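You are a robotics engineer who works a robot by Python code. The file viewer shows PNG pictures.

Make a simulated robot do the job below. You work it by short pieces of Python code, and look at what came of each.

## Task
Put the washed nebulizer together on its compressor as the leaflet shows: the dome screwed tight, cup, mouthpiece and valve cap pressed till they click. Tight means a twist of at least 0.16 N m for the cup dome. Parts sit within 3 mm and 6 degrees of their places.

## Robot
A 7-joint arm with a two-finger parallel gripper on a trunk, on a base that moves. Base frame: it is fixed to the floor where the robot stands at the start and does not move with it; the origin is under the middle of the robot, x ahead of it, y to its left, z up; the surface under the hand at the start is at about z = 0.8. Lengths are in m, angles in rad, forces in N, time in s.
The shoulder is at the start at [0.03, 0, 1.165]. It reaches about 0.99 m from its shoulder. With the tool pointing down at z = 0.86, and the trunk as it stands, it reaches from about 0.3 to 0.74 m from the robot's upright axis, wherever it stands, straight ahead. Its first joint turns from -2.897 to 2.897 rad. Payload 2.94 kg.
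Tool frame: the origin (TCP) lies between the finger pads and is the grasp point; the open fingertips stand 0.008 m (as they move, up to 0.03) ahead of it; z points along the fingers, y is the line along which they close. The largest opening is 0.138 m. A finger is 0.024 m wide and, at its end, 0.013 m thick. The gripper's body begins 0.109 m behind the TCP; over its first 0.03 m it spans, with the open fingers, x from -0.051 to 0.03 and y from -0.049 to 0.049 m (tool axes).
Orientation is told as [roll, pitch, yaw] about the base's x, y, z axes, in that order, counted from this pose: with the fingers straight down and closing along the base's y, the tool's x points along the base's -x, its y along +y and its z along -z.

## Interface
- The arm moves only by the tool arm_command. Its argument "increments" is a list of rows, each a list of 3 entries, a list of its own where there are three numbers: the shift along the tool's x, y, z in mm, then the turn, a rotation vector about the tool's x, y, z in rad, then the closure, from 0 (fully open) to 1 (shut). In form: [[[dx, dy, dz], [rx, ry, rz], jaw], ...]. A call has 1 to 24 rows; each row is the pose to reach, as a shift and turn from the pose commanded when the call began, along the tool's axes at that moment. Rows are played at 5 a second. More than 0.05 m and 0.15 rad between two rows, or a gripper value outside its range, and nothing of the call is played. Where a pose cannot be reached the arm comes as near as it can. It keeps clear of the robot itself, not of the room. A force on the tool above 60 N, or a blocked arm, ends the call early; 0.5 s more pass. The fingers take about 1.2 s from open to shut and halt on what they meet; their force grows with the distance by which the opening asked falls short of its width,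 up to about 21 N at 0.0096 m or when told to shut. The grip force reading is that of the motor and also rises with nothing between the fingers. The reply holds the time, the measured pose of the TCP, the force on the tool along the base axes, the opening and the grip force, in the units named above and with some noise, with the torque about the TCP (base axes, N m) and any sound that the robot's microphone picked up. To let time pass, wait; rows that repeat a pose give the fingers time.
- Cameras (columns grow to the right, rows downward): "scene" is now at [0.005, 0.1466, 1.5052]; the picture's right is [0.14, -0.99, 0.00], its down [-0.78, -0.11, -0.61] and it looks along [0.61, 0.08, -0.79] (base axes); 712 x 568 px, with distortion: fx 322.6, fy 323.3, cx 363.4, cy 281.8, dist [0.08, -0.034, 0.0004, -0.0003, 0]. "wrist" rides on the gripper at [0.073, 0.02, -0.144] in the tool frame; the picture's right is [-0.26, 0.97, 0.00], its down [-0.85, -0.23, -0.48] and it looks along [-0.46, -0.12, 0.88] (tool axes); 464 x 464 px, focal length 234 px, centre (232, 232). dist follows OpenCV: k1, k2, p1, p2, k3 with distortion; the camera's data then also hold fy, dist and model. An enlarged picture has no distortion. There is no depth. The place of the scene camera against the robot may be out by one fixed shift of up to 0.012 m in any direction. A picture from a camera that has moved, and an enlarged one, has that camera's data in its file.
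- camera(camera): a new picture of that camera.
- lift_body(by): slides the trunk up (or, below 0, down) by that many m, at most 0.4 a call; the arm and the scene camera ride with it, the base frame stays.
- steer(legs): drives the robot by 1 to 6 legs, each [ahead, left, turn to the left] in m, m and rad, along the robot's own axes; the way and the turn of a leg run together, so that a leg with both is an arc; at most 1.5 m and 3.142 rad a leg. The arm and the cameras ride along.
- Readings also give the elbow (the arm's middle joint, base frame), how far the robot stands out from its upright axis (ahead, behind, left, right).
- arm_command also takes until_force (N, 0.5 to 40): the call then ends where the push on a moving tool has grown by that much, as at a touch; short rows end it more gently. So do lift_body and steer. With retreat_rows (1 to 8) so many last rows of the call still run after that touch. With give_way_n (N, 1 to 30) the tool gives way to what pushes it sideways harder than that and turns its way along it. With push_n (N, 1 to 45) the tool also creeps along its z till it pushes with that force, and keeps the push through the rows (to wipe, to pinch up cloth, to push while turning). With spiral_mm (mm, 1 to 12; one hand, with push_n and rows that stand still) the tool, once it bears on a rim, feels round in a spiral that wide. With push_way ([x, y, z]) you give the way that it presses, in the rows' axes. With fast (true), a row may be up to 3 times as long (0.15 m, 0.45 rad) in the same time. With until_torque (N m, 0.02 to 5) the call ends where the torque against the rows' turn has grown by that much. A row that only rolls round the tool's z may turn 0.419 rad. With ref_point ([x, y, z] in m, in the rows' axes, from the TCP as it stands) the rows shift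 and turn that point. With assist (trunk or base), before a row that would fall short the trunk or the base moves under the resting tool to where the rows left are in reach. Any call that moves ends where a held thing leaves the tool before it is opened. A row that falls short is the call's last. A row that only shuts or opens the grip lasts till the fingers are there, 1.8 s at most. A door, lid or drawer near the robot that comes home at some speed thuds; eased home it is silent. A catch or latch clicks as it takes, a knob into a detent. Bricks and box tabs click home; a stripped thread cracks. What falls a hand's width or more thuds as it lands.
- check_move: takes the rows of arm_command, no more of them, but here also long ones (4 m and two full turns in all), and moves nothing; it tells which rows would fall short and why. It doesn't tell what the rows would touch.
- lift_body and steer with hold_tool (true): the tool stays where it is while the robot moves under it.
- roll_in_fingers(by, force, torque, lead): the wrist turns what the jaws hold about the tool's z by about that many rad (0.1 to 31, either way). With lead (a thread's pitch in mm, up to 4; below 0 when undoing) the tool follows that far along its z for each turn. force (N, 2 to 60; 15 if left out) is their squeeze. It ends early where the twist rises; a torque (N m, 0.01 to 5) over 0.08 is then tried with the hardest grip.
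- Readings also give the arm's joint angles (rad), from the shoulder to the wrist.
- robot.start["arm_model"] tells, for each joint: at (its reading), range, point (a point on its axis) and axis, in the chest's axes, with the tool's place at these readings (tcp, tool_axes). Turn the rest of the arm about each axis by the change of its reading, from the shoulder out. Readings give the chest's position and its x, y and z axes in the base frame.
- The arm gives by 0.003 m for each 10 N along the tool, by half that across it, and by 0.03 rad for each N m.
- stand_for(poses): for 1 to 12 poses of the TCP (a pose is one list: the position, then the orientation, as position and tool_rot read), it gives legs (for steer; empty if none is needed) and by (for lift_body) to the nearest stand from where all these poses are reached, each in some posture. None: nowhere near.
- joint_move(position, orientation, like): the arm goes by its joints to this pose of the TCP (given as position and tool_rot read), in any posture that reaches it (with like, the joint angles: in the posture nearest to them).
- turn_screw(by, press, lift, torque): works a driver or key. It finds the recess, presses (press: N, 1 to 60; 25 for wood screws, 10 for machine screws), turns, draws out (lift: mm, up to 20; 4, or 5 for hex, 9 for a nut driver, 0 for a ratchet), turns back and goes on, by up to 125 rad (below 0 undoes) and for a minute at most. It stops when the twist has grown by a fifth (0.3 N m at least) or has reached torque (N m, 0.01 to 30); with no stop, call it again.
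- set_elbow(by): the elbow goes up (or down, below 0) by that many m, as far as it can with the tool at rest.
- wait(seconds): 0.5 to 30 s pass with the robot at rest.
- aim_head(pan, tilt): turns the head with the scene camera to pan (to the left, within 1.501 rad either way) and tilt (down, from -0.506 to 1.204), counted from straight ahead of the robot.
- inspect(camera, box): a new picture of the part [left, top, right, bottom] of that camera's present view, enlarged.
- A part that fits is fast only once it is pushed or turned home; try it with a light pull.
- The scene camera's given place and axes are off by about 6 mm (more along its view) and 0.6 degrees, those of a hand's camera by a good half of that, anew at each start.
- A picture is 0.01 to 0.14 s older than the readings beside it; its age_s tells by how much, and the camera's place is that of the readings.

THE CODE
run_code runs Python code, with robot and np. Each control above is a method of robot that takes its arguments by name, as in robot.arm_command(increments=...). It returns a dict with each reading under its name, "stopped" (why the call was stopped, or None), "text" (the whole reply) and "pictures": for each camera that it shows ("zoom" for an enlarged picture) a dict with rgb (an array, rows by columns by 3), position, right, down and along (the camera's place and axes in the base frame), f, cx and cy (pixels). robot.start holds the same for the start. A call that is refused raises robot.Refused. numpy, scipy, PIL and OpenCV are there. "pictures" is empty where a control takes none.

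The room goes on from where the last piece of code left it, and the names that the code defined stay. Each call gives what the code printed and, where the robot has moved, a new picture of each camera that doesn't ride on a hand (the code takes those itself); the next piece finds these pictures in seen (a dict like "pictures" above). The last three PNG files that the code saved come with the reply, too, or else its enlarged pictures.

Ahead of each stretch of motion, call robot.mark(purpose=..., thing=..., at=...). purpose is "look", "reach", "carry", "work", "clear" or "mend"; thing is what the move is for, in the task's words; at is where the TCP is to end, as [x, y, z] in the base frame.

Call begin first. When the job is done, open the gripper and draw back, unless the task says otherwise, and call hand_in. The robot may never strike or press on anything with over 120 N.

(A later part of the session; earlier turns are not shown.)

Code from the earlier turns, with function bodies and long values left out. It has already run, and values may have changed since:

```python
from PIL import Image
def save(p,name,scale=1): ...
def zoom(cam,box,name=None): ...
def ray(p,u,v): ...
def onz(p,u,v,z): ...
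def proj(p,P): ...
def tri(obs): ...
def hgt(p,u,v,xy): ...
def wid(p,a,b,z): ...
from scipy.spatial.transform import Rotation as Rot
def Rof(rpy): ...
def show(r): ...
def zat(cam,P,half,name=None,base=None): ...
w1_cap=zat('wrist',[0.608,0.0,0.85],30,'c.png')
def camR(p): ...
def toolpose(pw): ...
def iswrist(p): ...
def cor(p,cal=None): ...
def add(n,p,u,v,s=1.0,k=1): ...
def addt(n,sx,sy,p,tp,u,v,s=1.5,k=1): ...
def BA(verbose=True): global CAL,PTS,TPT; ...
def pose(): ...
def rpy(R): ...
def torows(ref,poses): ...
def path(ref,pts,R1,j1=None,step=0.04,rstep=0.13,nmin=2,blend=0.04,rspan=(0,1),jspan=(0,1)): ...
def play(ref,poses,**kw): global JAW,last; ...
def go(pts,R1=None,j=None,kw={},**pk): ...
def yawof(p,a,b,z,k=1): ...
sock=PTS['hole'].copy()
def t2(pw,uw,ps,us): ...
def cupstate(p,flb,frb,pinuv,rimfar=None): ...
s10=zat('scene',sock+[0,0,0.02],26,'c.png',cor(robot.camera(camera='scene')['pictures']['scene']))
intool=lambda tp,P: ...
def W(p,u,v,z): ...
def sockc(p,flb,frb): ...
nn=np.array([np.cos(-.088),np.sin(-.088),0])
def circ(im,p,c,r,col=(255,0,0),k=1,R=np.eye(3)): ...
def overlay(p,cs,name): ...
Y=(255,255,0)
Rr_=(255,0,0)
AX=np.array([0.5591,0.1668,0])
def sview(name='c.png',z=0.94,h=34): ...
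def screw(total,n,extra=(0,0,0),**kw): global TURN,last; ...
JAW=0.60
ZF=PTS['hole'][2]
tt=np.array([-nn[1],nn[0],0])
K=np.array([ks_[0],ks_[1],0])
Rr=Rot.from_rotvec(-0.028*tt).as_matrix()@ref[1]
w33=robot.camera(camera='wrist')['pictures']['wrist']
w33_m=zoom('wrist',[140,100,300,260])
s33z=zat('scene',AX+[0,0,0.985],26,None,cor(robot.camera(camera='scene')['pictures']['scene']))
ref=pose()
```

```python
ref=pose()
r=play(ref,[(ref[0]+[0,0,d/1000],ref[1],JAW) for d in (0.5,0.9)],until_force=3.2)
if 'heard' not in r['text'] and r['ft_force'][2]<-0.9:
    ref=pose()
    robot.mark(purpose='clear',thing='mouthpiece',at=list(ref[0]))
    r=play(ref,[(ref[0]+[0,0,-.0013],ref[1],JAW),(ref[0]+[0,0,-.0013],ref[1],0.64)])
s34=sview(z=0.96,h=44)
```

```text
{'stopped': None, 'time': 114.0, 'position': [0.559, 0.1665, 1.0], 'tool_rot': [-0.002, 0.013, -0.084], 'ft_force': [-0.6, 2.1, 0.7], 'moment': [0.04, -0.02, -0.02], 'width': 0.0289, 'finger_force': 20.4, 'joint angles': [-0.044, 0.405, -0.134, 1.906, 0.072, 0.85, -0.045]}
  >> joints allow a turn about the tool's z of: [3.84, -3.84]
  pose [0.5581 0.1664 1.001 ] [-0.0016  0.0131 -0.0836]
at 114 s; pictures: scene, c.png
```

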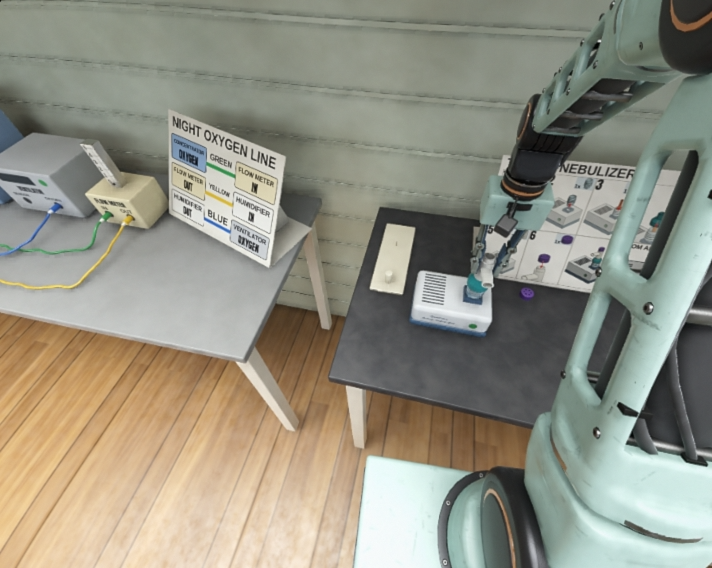

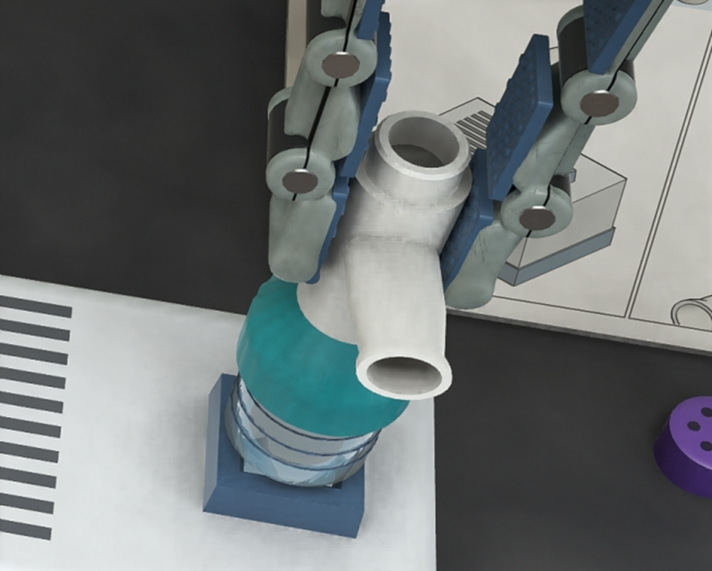

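```python
ref=pose()
r=play(ref,[(ref[0]+[0,0.0001,d/1000],ref[1],JAW) for d in (0.3,0.6)],until_force=3.0)
if 'heard' not in r['text']:
    ref=pose()
    robot.mark(purpose='clear',thing='mouthpiece',at=list(ref[0]))
    r=play(ref,[(ref[0]+[0,0,-.0018],ref[1],JAW),(ref[0]+[0,0,-.0018],ref[1],0.64)])
s34=sview(z=0.96,h=44)
```

```text
{'stopped': None, 'time': 114.7, 'position': [0.559, 0.1664, 1.0001], 'tool_rot': [0.001, 0.016, -0.084], 'ft_force': [0.4, 2.6, -2.3], 'moment': [0.1, -0.08, -0.03], 'width': 0.0289, 'finger_force': 20.9, 'joint angles': [-0.042, 0.405, -0.134, 1.906, 0.072, 0.85, -0.047]}
  >> joints allow a turn about the tool's z of: [3.84, -3.84]
  pose [0.5591 0.1662 1.0008] [ 0.0013  0.0134 -0.0833]
{'stopped': None, 'time': 115.5, 'position': [0.557, 0.166, 1.0016], 'tool_rot': [-0.001, 0.016, -0.084], 'ft_force': [-0.1, 0.8, 0.0], 'moment': [-0.03, -0.04, 0.0], 'width': 0.0503, 'finger_force': 0.0, 'joint angles': [-0.042, 0.403, -0.134, 1.909, 0.072, 0.85, -0.047]}
  >> joints allow a turn about the tool's z of: [3.84, -3.84]
  pose [0.5563 0.1654 1.0008] [ 0.0004  0.0159 -0.0823]
at 116 s; pictures: scene, c.png
```

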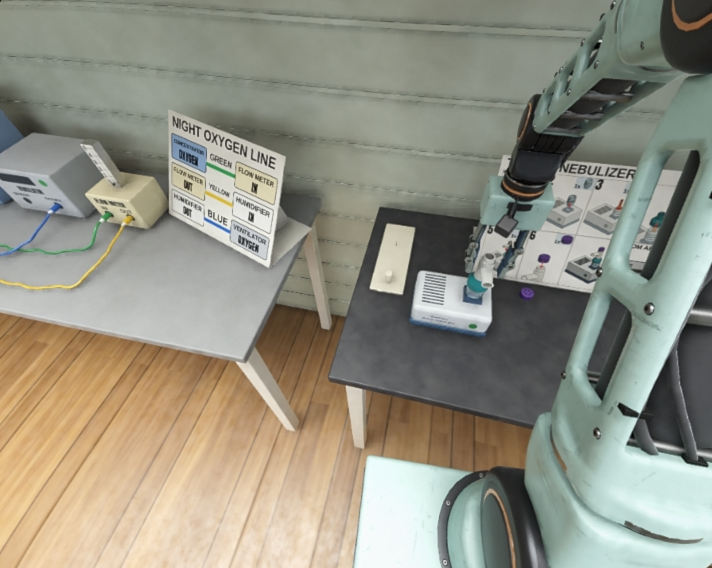

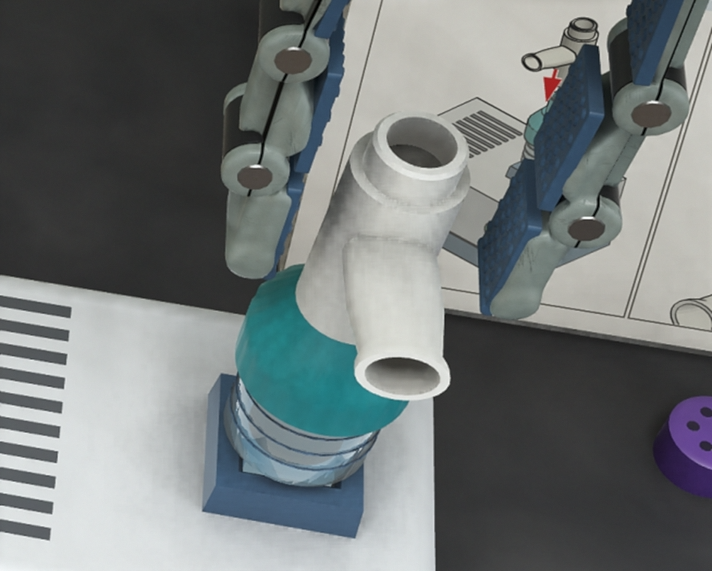

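```python
lf=zoom('scene',[602,250,662,298],'a.png')
w35=robot.camera(camera='wrist')['pictures']['wrist'];w35_m=zoom('wrist',[140,100,300,260]);save(w35_m,'b.png',2)
hs=np.array([W(w1_cap,u,v,0.8157) for u,v in [(555,434),(607,430),(636,468),(614,510),(562,513),(533,476)]]);d=hs-hs.mean(0)
print(np.degrees(np.arctan2(d[:,1],d[:,0]))%60)
```

```text
[19.7765 19.6363 19.9838 19.766  19.1078 20.0075]
at 116 s; pictures: a.png, b.png
```

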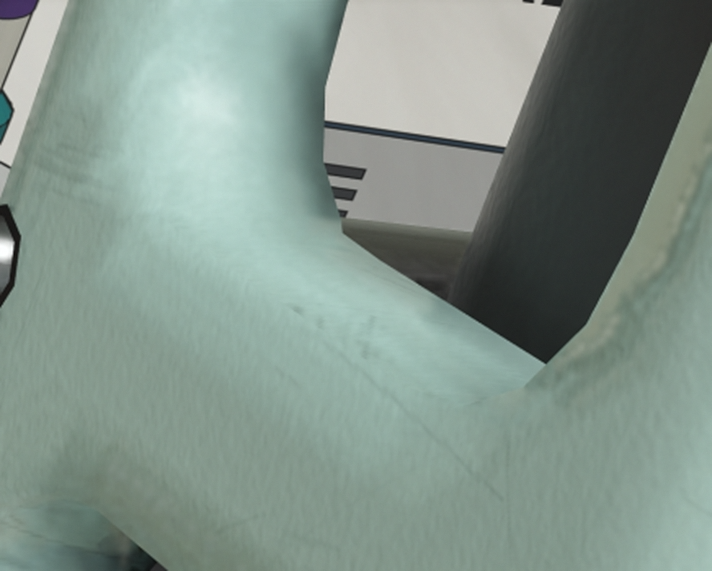

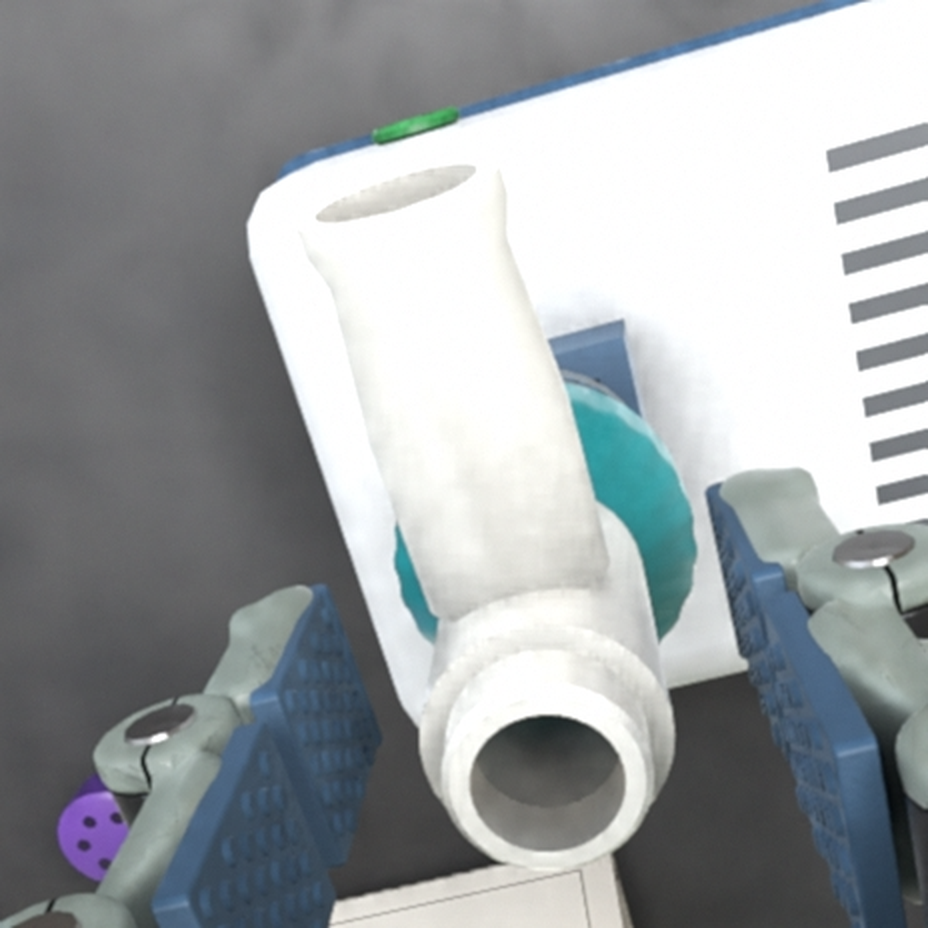

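```python
d=W(w35_m,396,195,0.997)-W(w35_m,547.5,783,1.015);print('spout az',np.degrees(np.arctan2(d[1],d[0])),'want',np.degrees(np.pi-0.087))
Rk=Rof([0,0,-0.18]);C1=np.array([0.6367,0.0108,0.858])
robot.mark(purpose='reach',thing='valve cap',at=list(C1))
ref=pose()
r=go([ref[0]+[0.002,0,0.085],[0.630,0.025,1.04],C1+[0,0,0.06],C1],Rk,0.64,step=0.04,blend=0.035)
w36=robot.camera(camera='wrist')['pictures']['wrist'];tp36=toolpose(w36)
w36_c=zat('wrist',[0.6367,0.0108,0.8157],50,'a.png',cor(w36))
s36=zat('scene',[0.6367,0.0108,0.8257],30,'b.png',cor(robot.camera(camera='scene')['pictures']['scene']))
s36d=sview(z=0.96,h=44)
```

```text
spout az 175.40430417055487 want 175.01526718236184
{'stopped': None, 'time': 118.5, 'position': [0.6363, 0.0129, 0.8578], 'tool_rot': [0.003, -0.002, -0.181], 'ft_force': [-0.6, 1.2, 0.2], 'moment': [0.0, 0.01, -0.01], 'width': 0.0503, 'finger_force': 0.1, 'joint angles': [0.237, 0.888, -0.145, 1.525, 0.173, 0.738, -0.278]}
  >> joints allow a turn about the tool's z of: [3.84, -3.491]
  pose [0.6383 0.0128 0.8567] [ 0.0035 -0.0008 -0.1801]
at 119 s; pictures: scene, a.png, b.png, c.png
```

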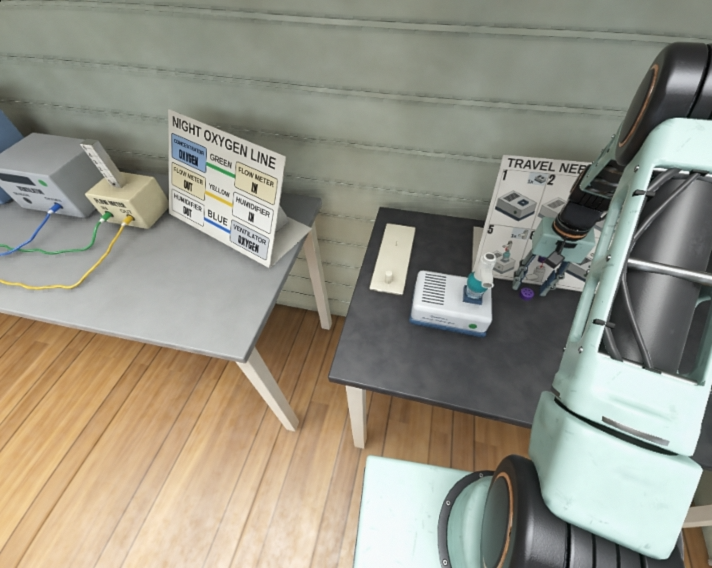

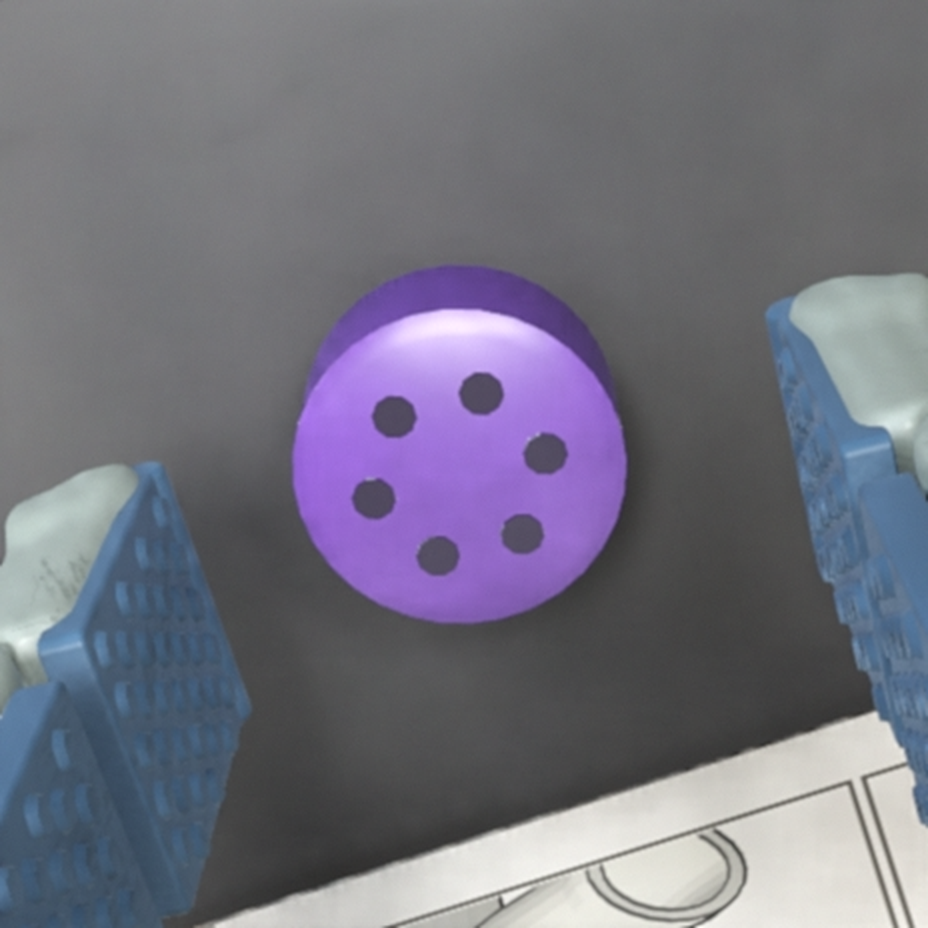

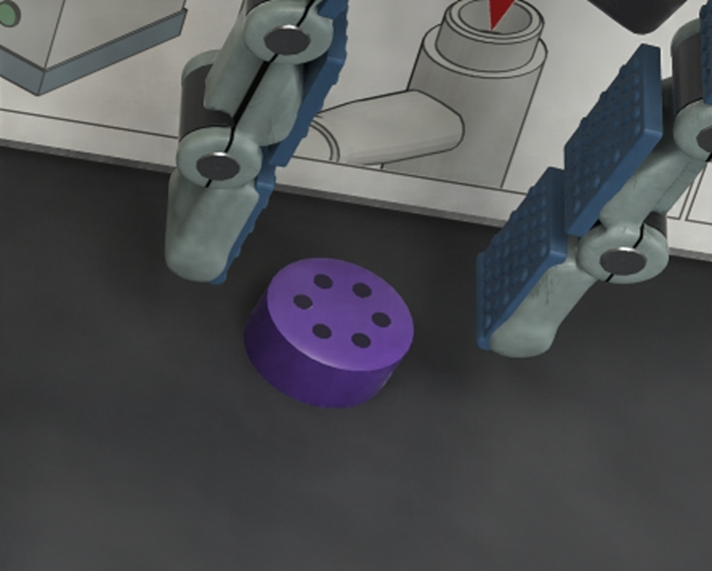

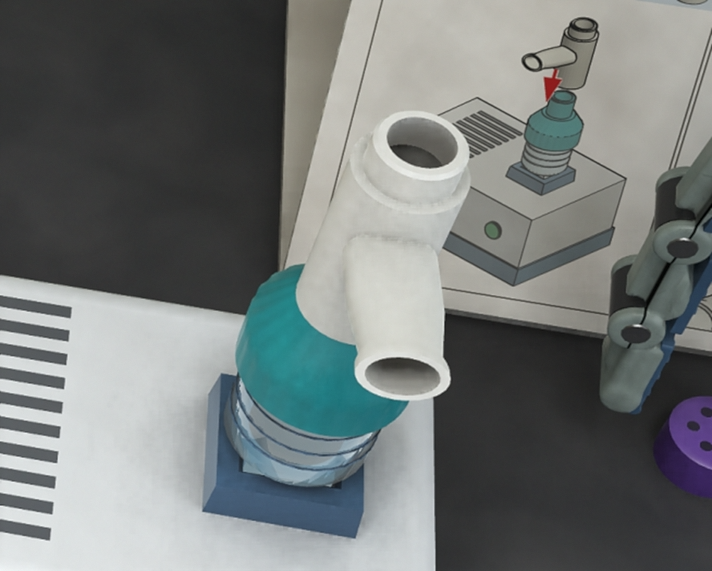

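```python
hw=[(394,416),(481,393),(545.5,453),(522,534),(438,555),(374,498)];hsn=[(323,281),(362,290),(381.5,320),(361,341),(322,331),(302.5,302)]
c36=t2(w36_c,np.mean(hw,0),s36,np.mean(hsn,0));print(c36)
cz=c36[0][2];cw=W(w36_c,*np.mean(hw,0),cz);cs_=onz(cor(s36),*np.mean(hsn,0),cz)
print('r',np.linalg.norm(W(w36_c,292,468,cz-.001)-W(w36_c,627,468,cz-.001))/2)
for z in (0.799,0.801,0.803,0.805): print(z,np.linalg.norm((W(w36_c,460,264,z)-cw)[:2]),np.linalg.norm((onz(cor(s36),330,407,z)-cs_)[:2]))
ta=t2(w36_c,(765,313),s36,(224,284));tb=t2(w36_c,(162,462),s36,(481,349));print(ta,tb,intool(tp36,ta[0]),intool(tp36,tb[0]))
print(cw,intool(tp36,cw))
```

```text
(array([0.6379, 0.0091, 0.8144]), [0.0002608167346081408, 0.00026081673460823723])
r 0.015049816071970847
0.799 0.014773723370745286 0.014467153634281946
0.801 0.015337582603222412 0.015949336307370155
0.803 0.01590147089334196 0.01749218805930613
0.805 0.01646538525570217 0.019080997815825302
(array([0.6311, 0.0395, 0.8282]), [0.00034768431297217196, 0.0003476843129722958]) (array([ 0.6219, -0.0113,  0.8265]), [0.0008826461831398893, 0.000882646183140011]) [0.0118 0.0249 0.0286] [ 0.0118 -0.0267  0.0301]
[0.638  0.0093 0.8144] [-0.0004 -0.0036  0.0422]
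at 119 s; pictures: none, as the robot has not moved
```

```python
G=np.array([cw[0],cw[1],0.8322])
robot.mark(purpose='reach',thing='valve cap',at=list(G))
ref=pose();ps=path(ref,[G],Rk,0.70,step=0.012)
ps+=[(G,Rk,0.755),(G,Rk,0.89)]
r=play(ref,ps)
w37=robot.camera(camera='wrist')['pictures']['wrist'];tp37=toolpose(w37)
w37_c=zoom('wrist',[180,155,290,265]);save(w37_c,'a.png',2)
s37=zat('scene',[0.6367,0.0108,0.8157],30,'b.png',cor(robot.camera(camera='scene')['pictures']['scene']))
```

```text
{'stopped': None, 'time': 120.3, 'position': [0.6375, 0.009, 0.8348], 'tool_rot': [-0.004, -0.001, -0.181], 'ft_force': [-1.2, 0.3, 0.9], 'moment': [0.0, -0.01, 0.02], 'width': 0.0301, 'finger_force': 20.3, 'joint angles': [0.244, 0.937, -0.143, 1.513, 0.173, 0.7, -0.281]}
  >> mean force: [0.1, 0.05, 0.11]
  >> joints allow a turn about the tool's z of: [3.84, -3.491]
  pose [0.6367 0.0091 0.8342] [-0.0038 -0.0026 -0.182 ]
at 120 s; pictures: scene, a.png, b.png
```

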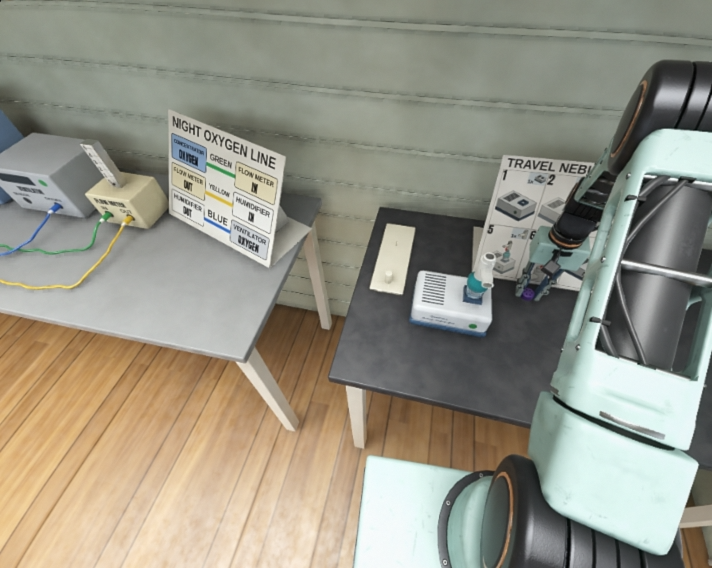

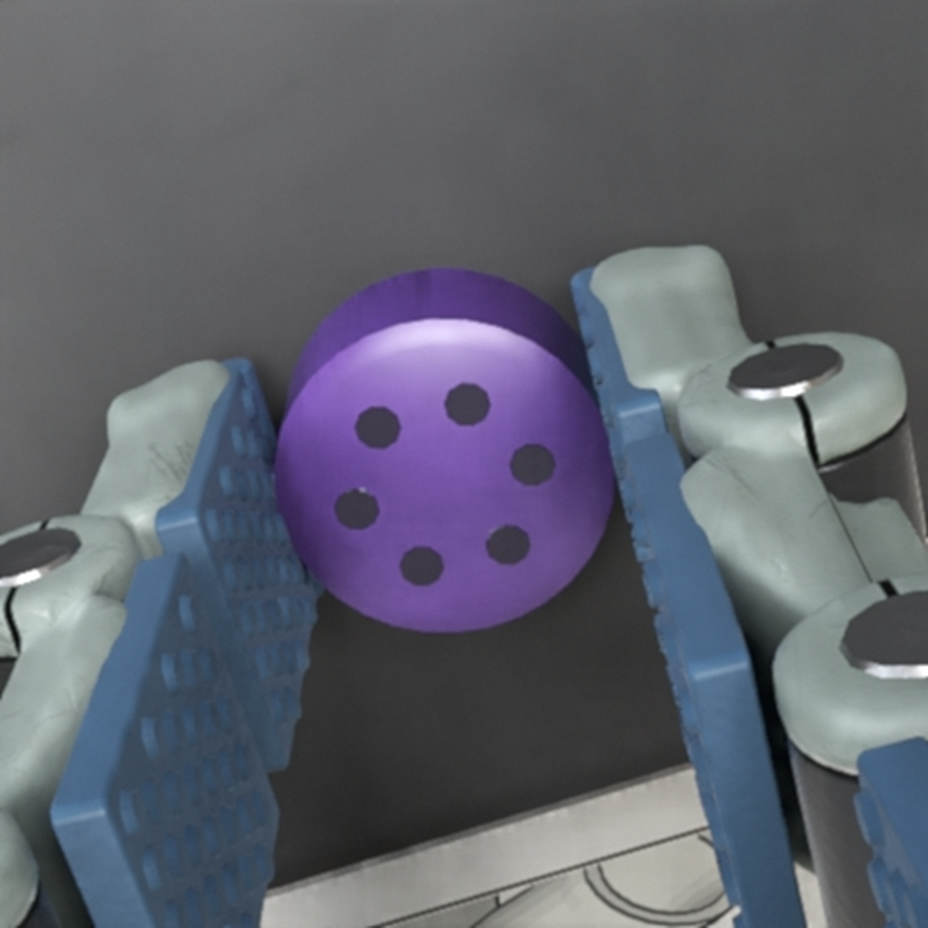

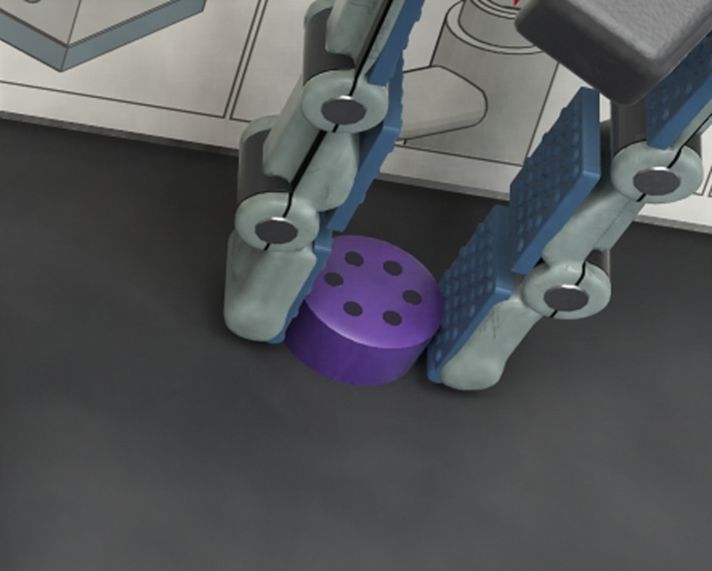

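```python
hw=[(378,427),(467.5,404),(532.5,464),(508,545),(421.5,566),(356.5,509)]
c37=W(w37_c,*np.mean(hw,0),0.8144);cap_t=intool(tp37,c37);cb_t=intool(tp37,c37-[0,0,.0145]);print(cap_t,cb_t)
Rk2=Rot.from_euler('z',0.093).as_matrix()@tp37[1]
T=AX+[0,0,1.022]-Rk2@cb_t
robot.mark(purpose='carry',thing='valve cap',at=list(T-[0,0,.017]))
ref=pose()
r=go([ref[0]+[-.005,0.003,0.10],[0.60,0.07,1.075],T+[0,0,0.035],T],Rk2,step=0.04,blend=0.04)
w38=robot.camera(camera='wrist')['pictures']['wrist'];tp38=toolpose(w38)
w38_c=zoom('wrist',[160,115,290,245]);save(w38_c,'a.png',2)
s38=sview(z=1.015,h=26)
```

```text
[-0.0008 -0.0002  0.0198] [-0.0008 -0.0002  0.0343]
{'stopped': None, 'time': 123.2, 'position': [0.5599, 0.1655, 1.055], 'tool_rot': [0.001, -0.003, -0.093], 'ft_force': [-0.4, -0.2, 0.4], 'moment': [-0.01, -0.01, 0.0], 'width': 0.0301, 'finger_force': 21.3, 'joint angles': [-0.033, 0.314, -0.122, 1.861, 0.047, 0.967, -0.017]}
  >> joints allow a turn about the tool's z of: [3.84, -3.142]
  pose [0.5602 0.1663 1.0553] [ 0.0006 -0.0038 -0.0919]
at 123 s; pictures: scene, a.png, c.png
```

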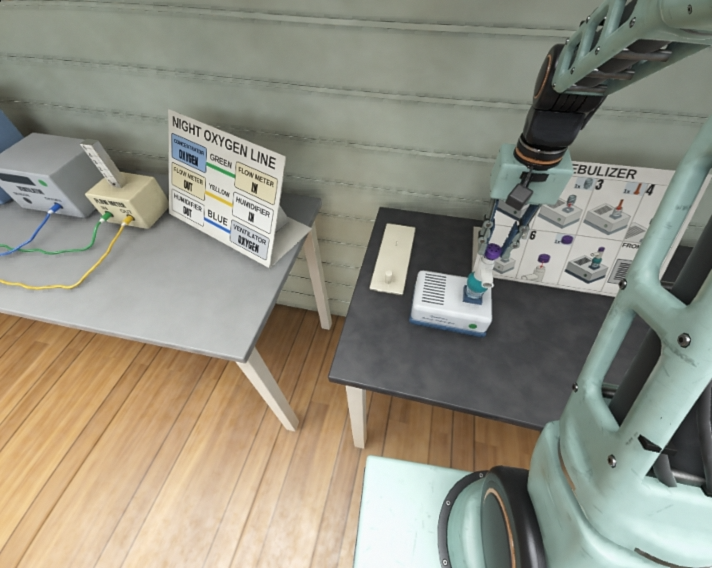

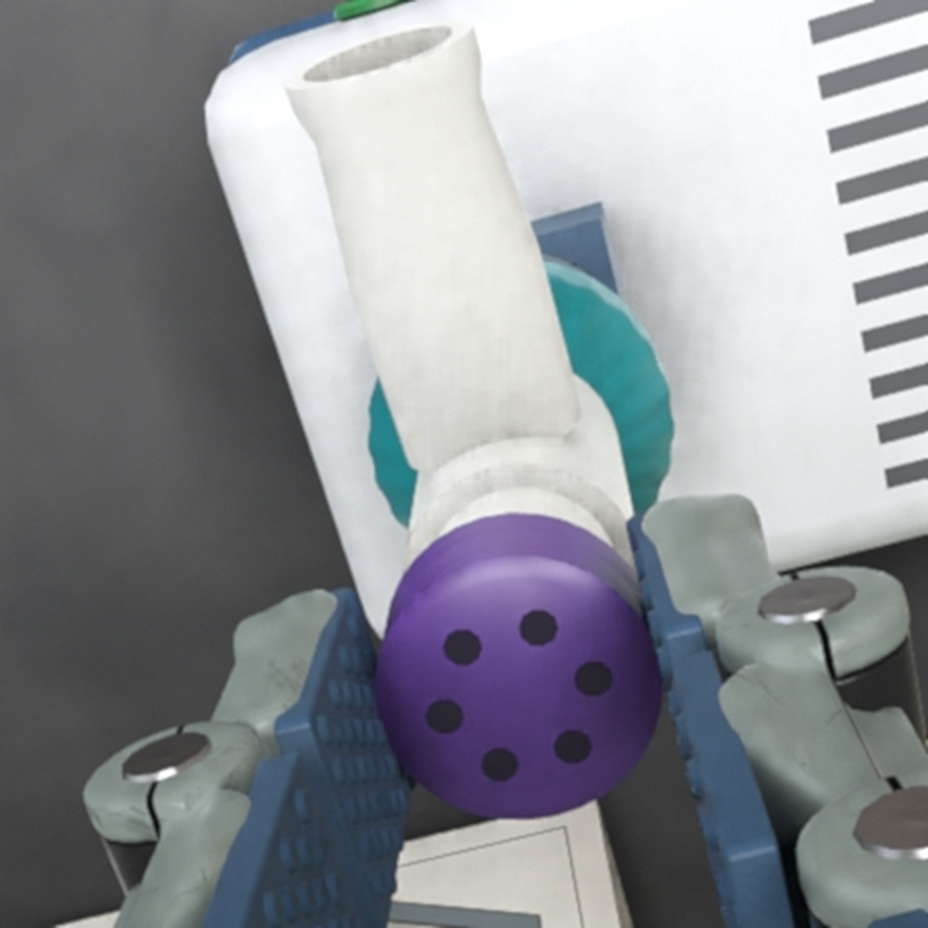

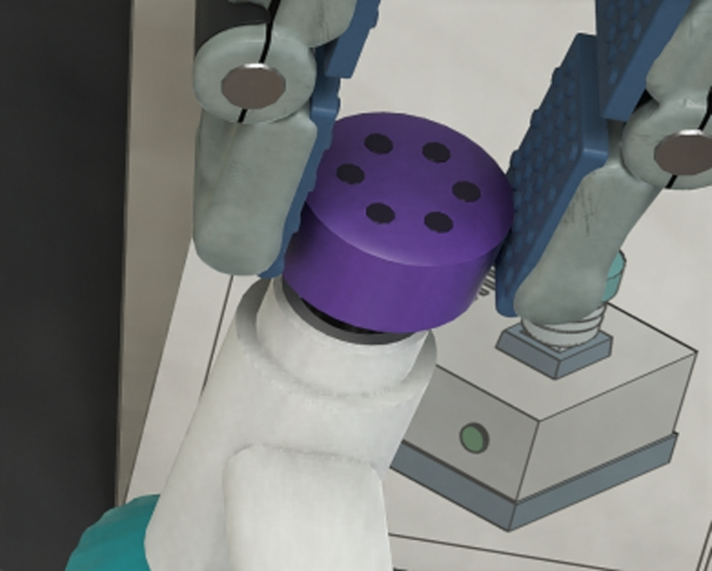

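```python
hw=[(462,647),(538.5,627),(593.5,678),(573,746),(500,764),(444.5,716)];hsn=[(378,143.5),(436,152.5),(466.5,191.5),(438.5,222),(380,213),(350,173.5)]
ms=onz(cor(s36d),421,142,1.0147);mw=W(w38_c,379,57,0.997)-(W(w35_m,396,195,0.997)-W(w35_m,547.5,783,1.0147));kw_=W(w38_c,601,202,ZF)+0.021*nn-0.021*tt
print(ms,mw,kw_)
for z in np.arange(1.033,1.039,0.001): print(round(z,4),W(w38_c,*np.mean(hw,0),z)-mw,W(w38_c,*np.mean(hw,0),z)-kw_,onz(cor(s38),*np.mean(hsn,0),z)-ms)
c=W(w38_c,*np.mean(hw,0),1.0355);overlay(w38_c,[(c-[0,0,.0145],.015,Rr_),(mw-[0,0,.010],.0145,(0,160,0)),(mw-[0,0,.001],.0115,(0,0,255))],'a.png')
c=onz(cor(s38),*np.mean(hsn,0),1.0355);overlay(s38,[(c-[0,0,.0145],.015,Rr_),(ms-[0,0,.010],.0145,(0,160,0)),(ms-[0,0,.001],.0115,(0,0,255))],'c.png')
```

```text
[0.5592 0.1669 1.0147] [0.5597 0.1673 1.0147] [0.56   0.167  0.8784]
1.033 [ 0.0024 -0.0017  0.0183] [ 0.0021 -0.0013  0.1546] [ 0.0044 -0.0025  0.0183]
1.034 [ 0.002  -0.0015  0.0193] [ 0.0017 -0.0012  0.1556] [ 0.0034 -0.0021  0.0193]
1.035 [ 0.0016 -0.0014  0.0203] [ 0.0012 -0.001   0.1566] [ 0.0024 -0.0017  0.0203]
1.036 [ 0.0012 -0.0012  0.0213] [ 0.0008 -0.0009  0.1576] [ 0.0014 -0.0013  0.0213]
1.037 [ 0.0008 -0.0011  0.0223] [ 0.0004 -0.0007  0.1586] [ 0.0004 -0.0009  0.0223]
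1.038 [ 0.0003 -0.0009  0.0233] [-0.     -0.0006  0.1596] [-0.0006 -0.0005  0.0233]
1.039 [-0.0001 -0.0008  0.0243] [-0.0004 -0.0004  0.1606] [-0.0016 -0.0001  0.0243]
at 123 s; pictures: a.png, c.png
```

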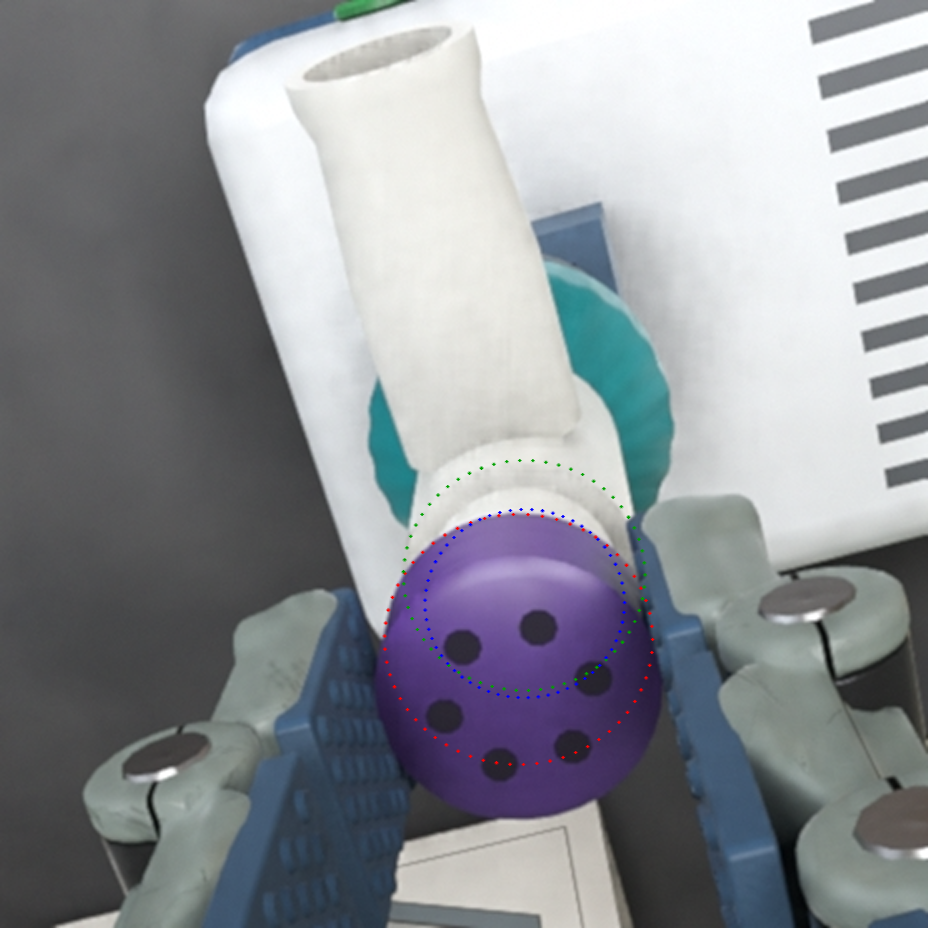

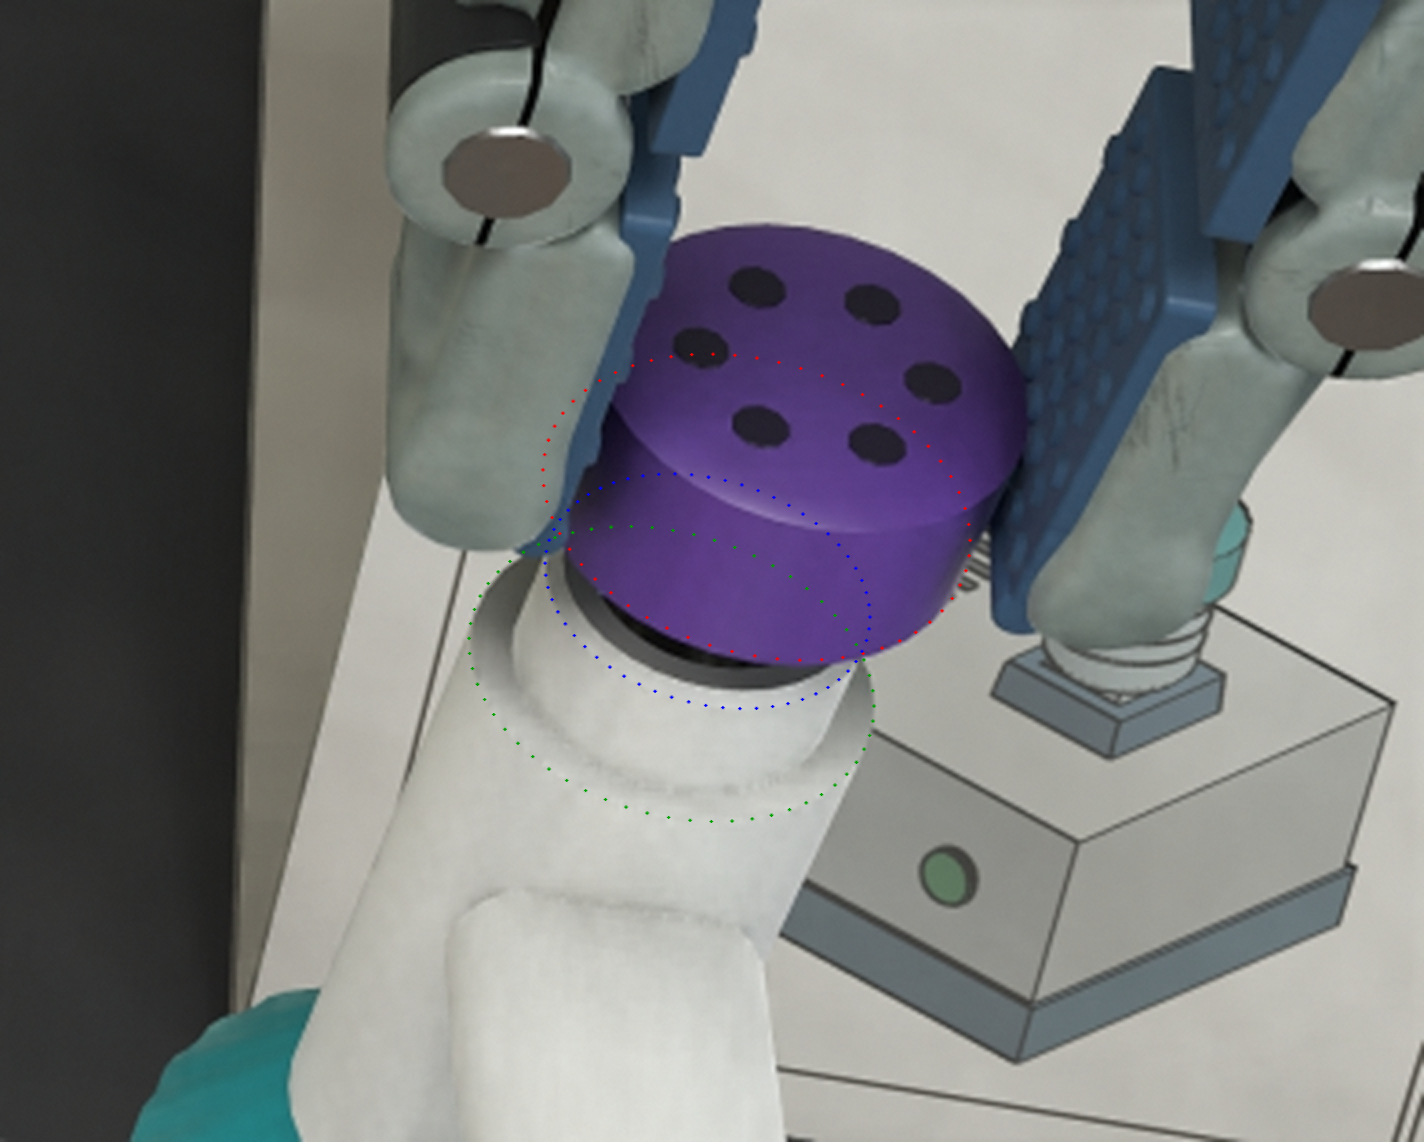

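```python
ref=pose();Rr=Rof([-0.002,-0.003,-0.089])
robot.mark(purpose='work',thing='valve cap',at=list(ref[0]+[-.0009,.0011,-.0173]))
r=play(ref,[(ref[0]+[-.0009,.0011,-d/1000],Rr,JAW) for d in (1.5,3.5,5.5,7,8.5,10,11.5,13,14.2,15.4,16.6,17.8,19)],until_force=5)
w39=robot.camera(camera='wrist')['pictures']['wrist'];tp39=toolpose(w39)
w39_c=zoom('wrist',[160,115,290,245]);save(w39_c,'a.png',2)
s39=sview(z=1.015,h=26)
```

```text
{'stopped': "stopped in row 13: the force on the tool changed by as much as was asked; the commanded pose now lies on the row's line, as far along as the tool got", 'time': 126.5, 'position': [0.5589, 0.1669, 1.0388], 'tool_rot': [0.001, -0.001, -0.093], 'ft_force': [0.2, -0.6, 1.6], 'moment': [-0.01, 0.03, -0.01], 'width': 0.0301, 'finger_force': 21.0, 'joint angles': [-0.033, 0.335, -0.12, 1.881, 0.049, 0.925, -0.019]}
  >> joints allow a turn about the tool's z of: [3.84, -3.84]
  >> stopped in row 13: the force on the tool changed by as much as was asked; the commanded pose now lies on the row's line, as far along as the tool got
  pose [0.5596 0.1665 1.0399] [-0.0005 -0.004  -0.09  ]
at 126 s; pictures: scene, a.png, c.png
```

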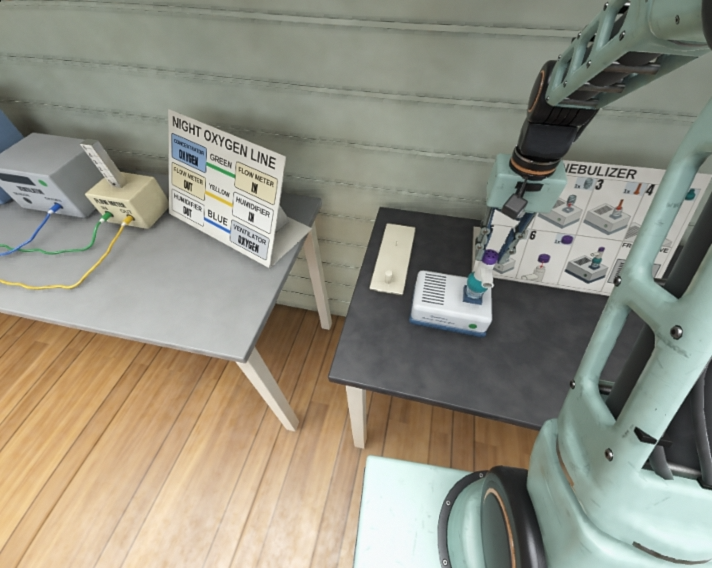

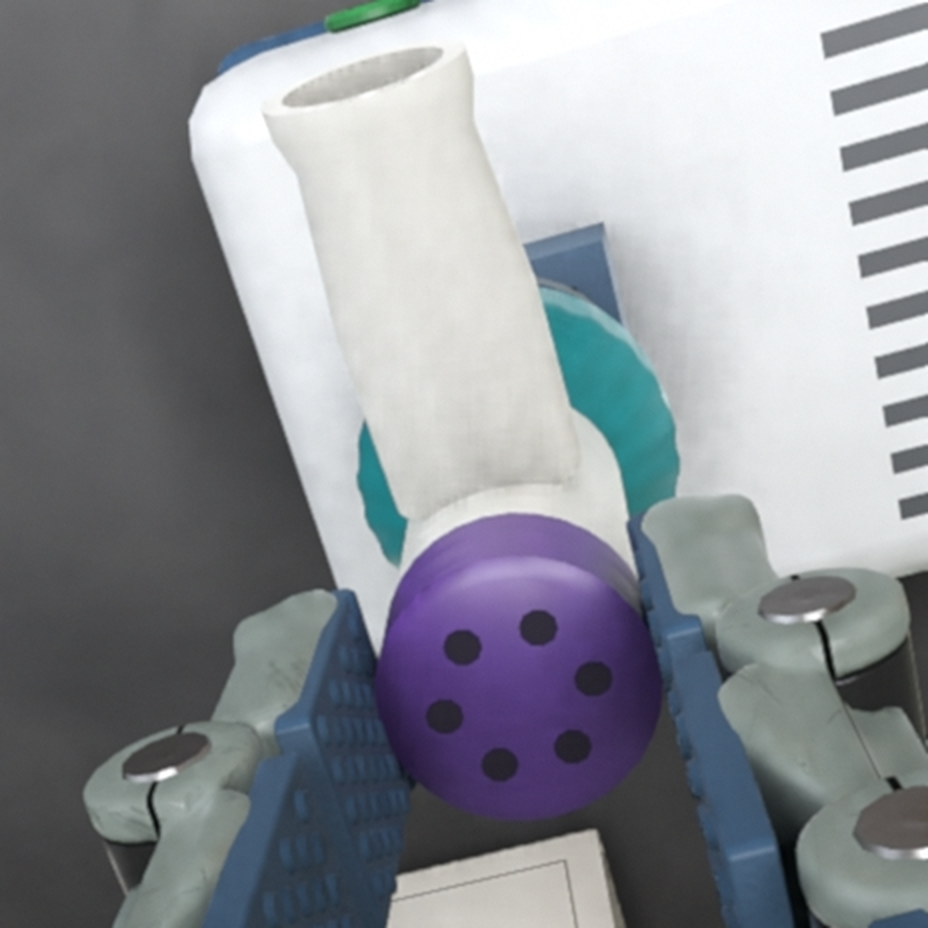

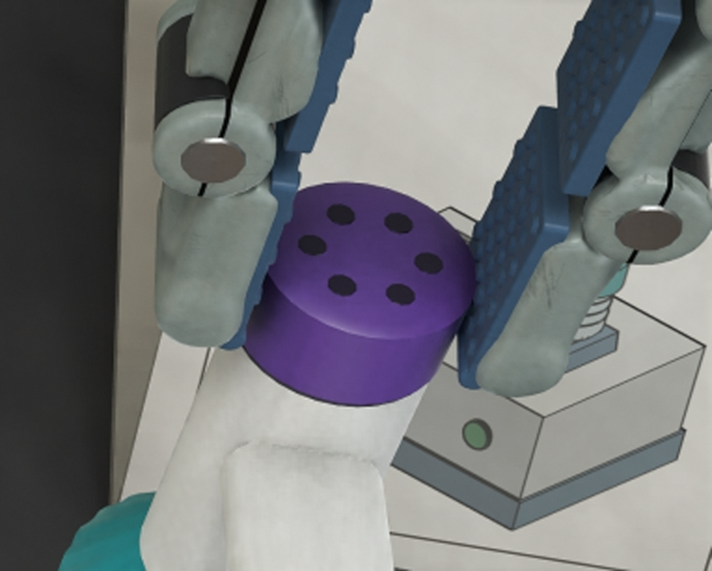

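```python
ref=pose()
robot.mark(purpose='work',thing='valve cap',at=list(ref[0]+[0,0,-.0015]))
r=play(ref,[(ref[0]+[-.0002,0,-d/1000],ref[1],JAW) for d in (1,2,3,4,5,6,7,8,9)],until_force=13)
s40=sview(z=1.015,h=26)
```

```text
{'stopped': "stopped in row 8: the force on the tool changed by as much as was asked; the commanded pose now lies on the row's line, as far along as the tool got", 'time': 128.6, 'position': [0.5596, 0.1676, 1.0366], 'tool_rot': [-0.001, -0.003, -0.093], 'ft_force': [-0.1, 0.3, -0.9], 'moment': [-0.02, -0.02, -0.01], 'width': 0.0301, 'finger_force': 21.0, 'joint angles': [-0.033, 0.337, -0.12, 1.885, 0.049, 0.92, -0.017]}
  >> joints allow a turn about the tool's z of: [3.84, -3.84]
  >> heard: snap
  >> stopped in row 8: the force on the tool changed by as much as was asked; the commanded pose now lies on the row's line, as far along as the tool got
  pose [0.5588 0.1674 1.0372] [-0.0022 -0.004  -0.0893]
at 129 s; pictures: scene, c.png
```

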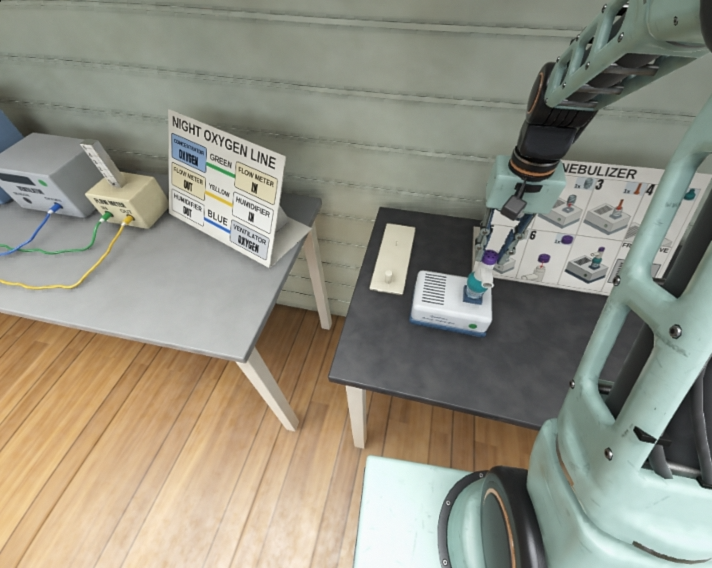

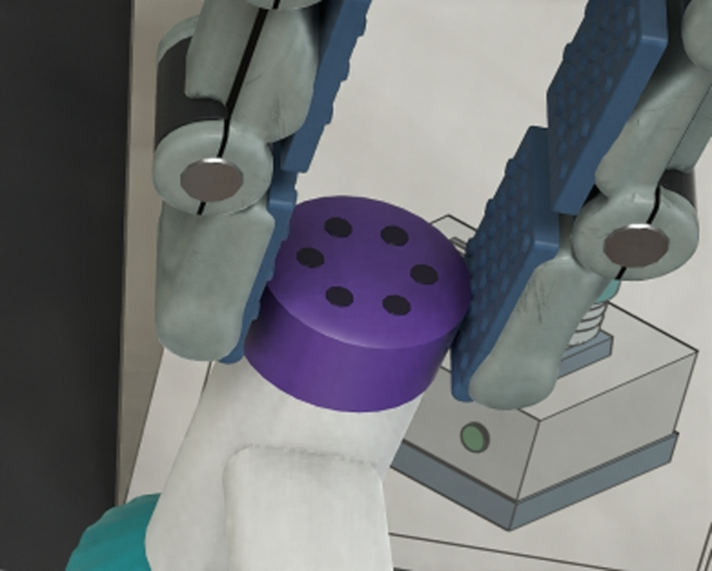

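```python
ref=pose()
robot.mark(purpose='work',thing='valve cap',at=list(ref[0]))
r=play(ref,[(ref[0]+[0,0,d/1000],ref[1],JAW) for d in (0.3,0.6)],until_force=2.5)
if 'heard' not in r['text']:
    ref=pose()
    robot.mark(purpose='clear',thing='valve cap',at=list(ref[0]))
    r=play(ref,[(ref[0]+[0,0,-.0015],ref[1],JAW),(ref[0]+[0,0,-.0015],ref[1],0.60)])
s41=sview(z=0.96,h=44)
```

```text
{'stopped': None, 'time': 129.2, 'position': [0.5596, 0.1676, 1.0366], 'tool_rot': [-0.001, -0.003, -0.093], 'ft_force': [-0.7, 0.0, -1.3], 'moment': [0.02, 0.01, 0.01], 'width': 0.0301, 'finger_force': 20.9, 'joint angles': [-0.033, 0.337, -0.12, 1.885, 0.049, 0.918, -0.017]}
  >> joints allow a turn about the tool's z of: [3.84, -3.84]
  pose [0.5588 0.1674 1.0372] [-0.0022 -0.004  -0.0893]
{'stopped': None, 'time': 130.1, 'position': [0.5591, 0.1668, 1.0361], 'tool_rot': [-0.004, 0.005, -0.092], 'ft_force': [0.6, 0.1, -0.3], 'moment': [0.0, 0.0, -0.02], 'width': 0.055, 'finger_force': 0.1, 'joint angles': [-0.035, 0.344, -0.12, 1.878, 0.047, 0.929, -0.014]}
  >> joints allow a turn about the tool's z of: [3.84, -3.84]
  pose [0.5585 0.1661 1.0362] [-0.0051  0.006  -0.093 ]
at 130 s; pictures: scene, c.png
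```

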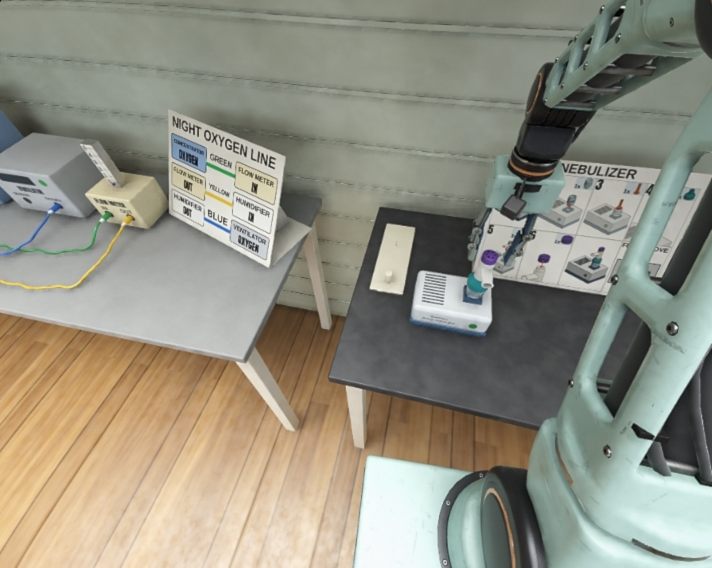

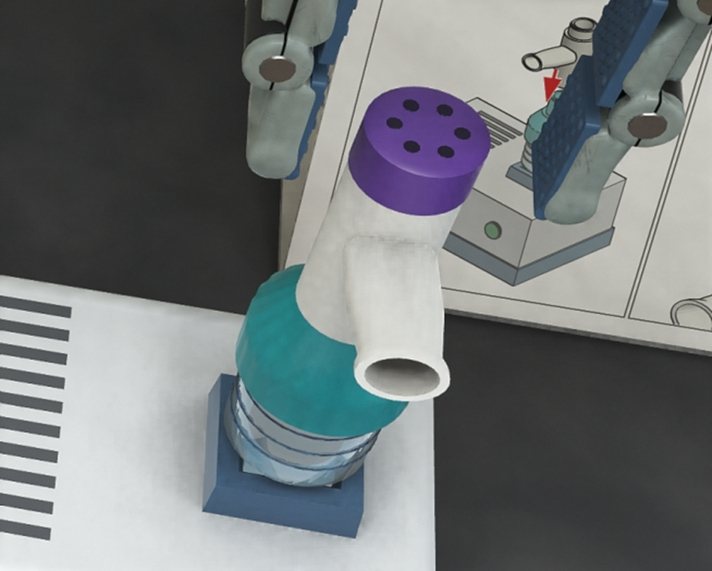

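```python
E=[0.51,0.09,1.17]
robot.mark(purpose='clear',thing='nebulizer',at=E)
ref=pose()
r=go([ref[0]+[0,0,0.08],E],Rof([0,0,-0.09]),0.0,step=0.04,blend=0.04)
s42=sview('a.png',z=0.955,h=44);s43=zat('scene',sock+[0,0,0.02],26,None,cor(robot.camera(camera='scene')['pictures']['scene']))
# cup at its seat now (right) against just after its click (left)
Image.fromarray(np.hstack([s10['rgb'][200:520,170:560],s43['rgb'][200:520,170:560]])).resize((1560,640),Image.LANCZOS).save('b.png')
w42=robot.camera(camera='wrist')['pictures']['wrist'];w42z=zat('wrist',AX+[-0.01,0,0.96],55,'c.png',cor(w42))
```

```text
{'stopped': None, 'time': 131.8, 'position': [0.5108, 0.0897, 1.1703], 'tool_rot': [0.0, -0.007, -0.086], 'ft_force': [0.4, 0.0, 0.1], 'moment': [-0.01, 0.02, -0.02], 'width': 0.1376, 'finger_force': 0.1, 'joint angles': [0.08, 0.103, -0.195, 1.789, 0.024, 1.246, -0.199]}
  >> joints allow a turn about the tool's z of: [3.142, -2.793]
  pose [0.5111 0.0899 1.1715] [ 0.0014 -0.007  -0.0839]
at 132 s; pictures: scene, a.png, b.png, c.png
```

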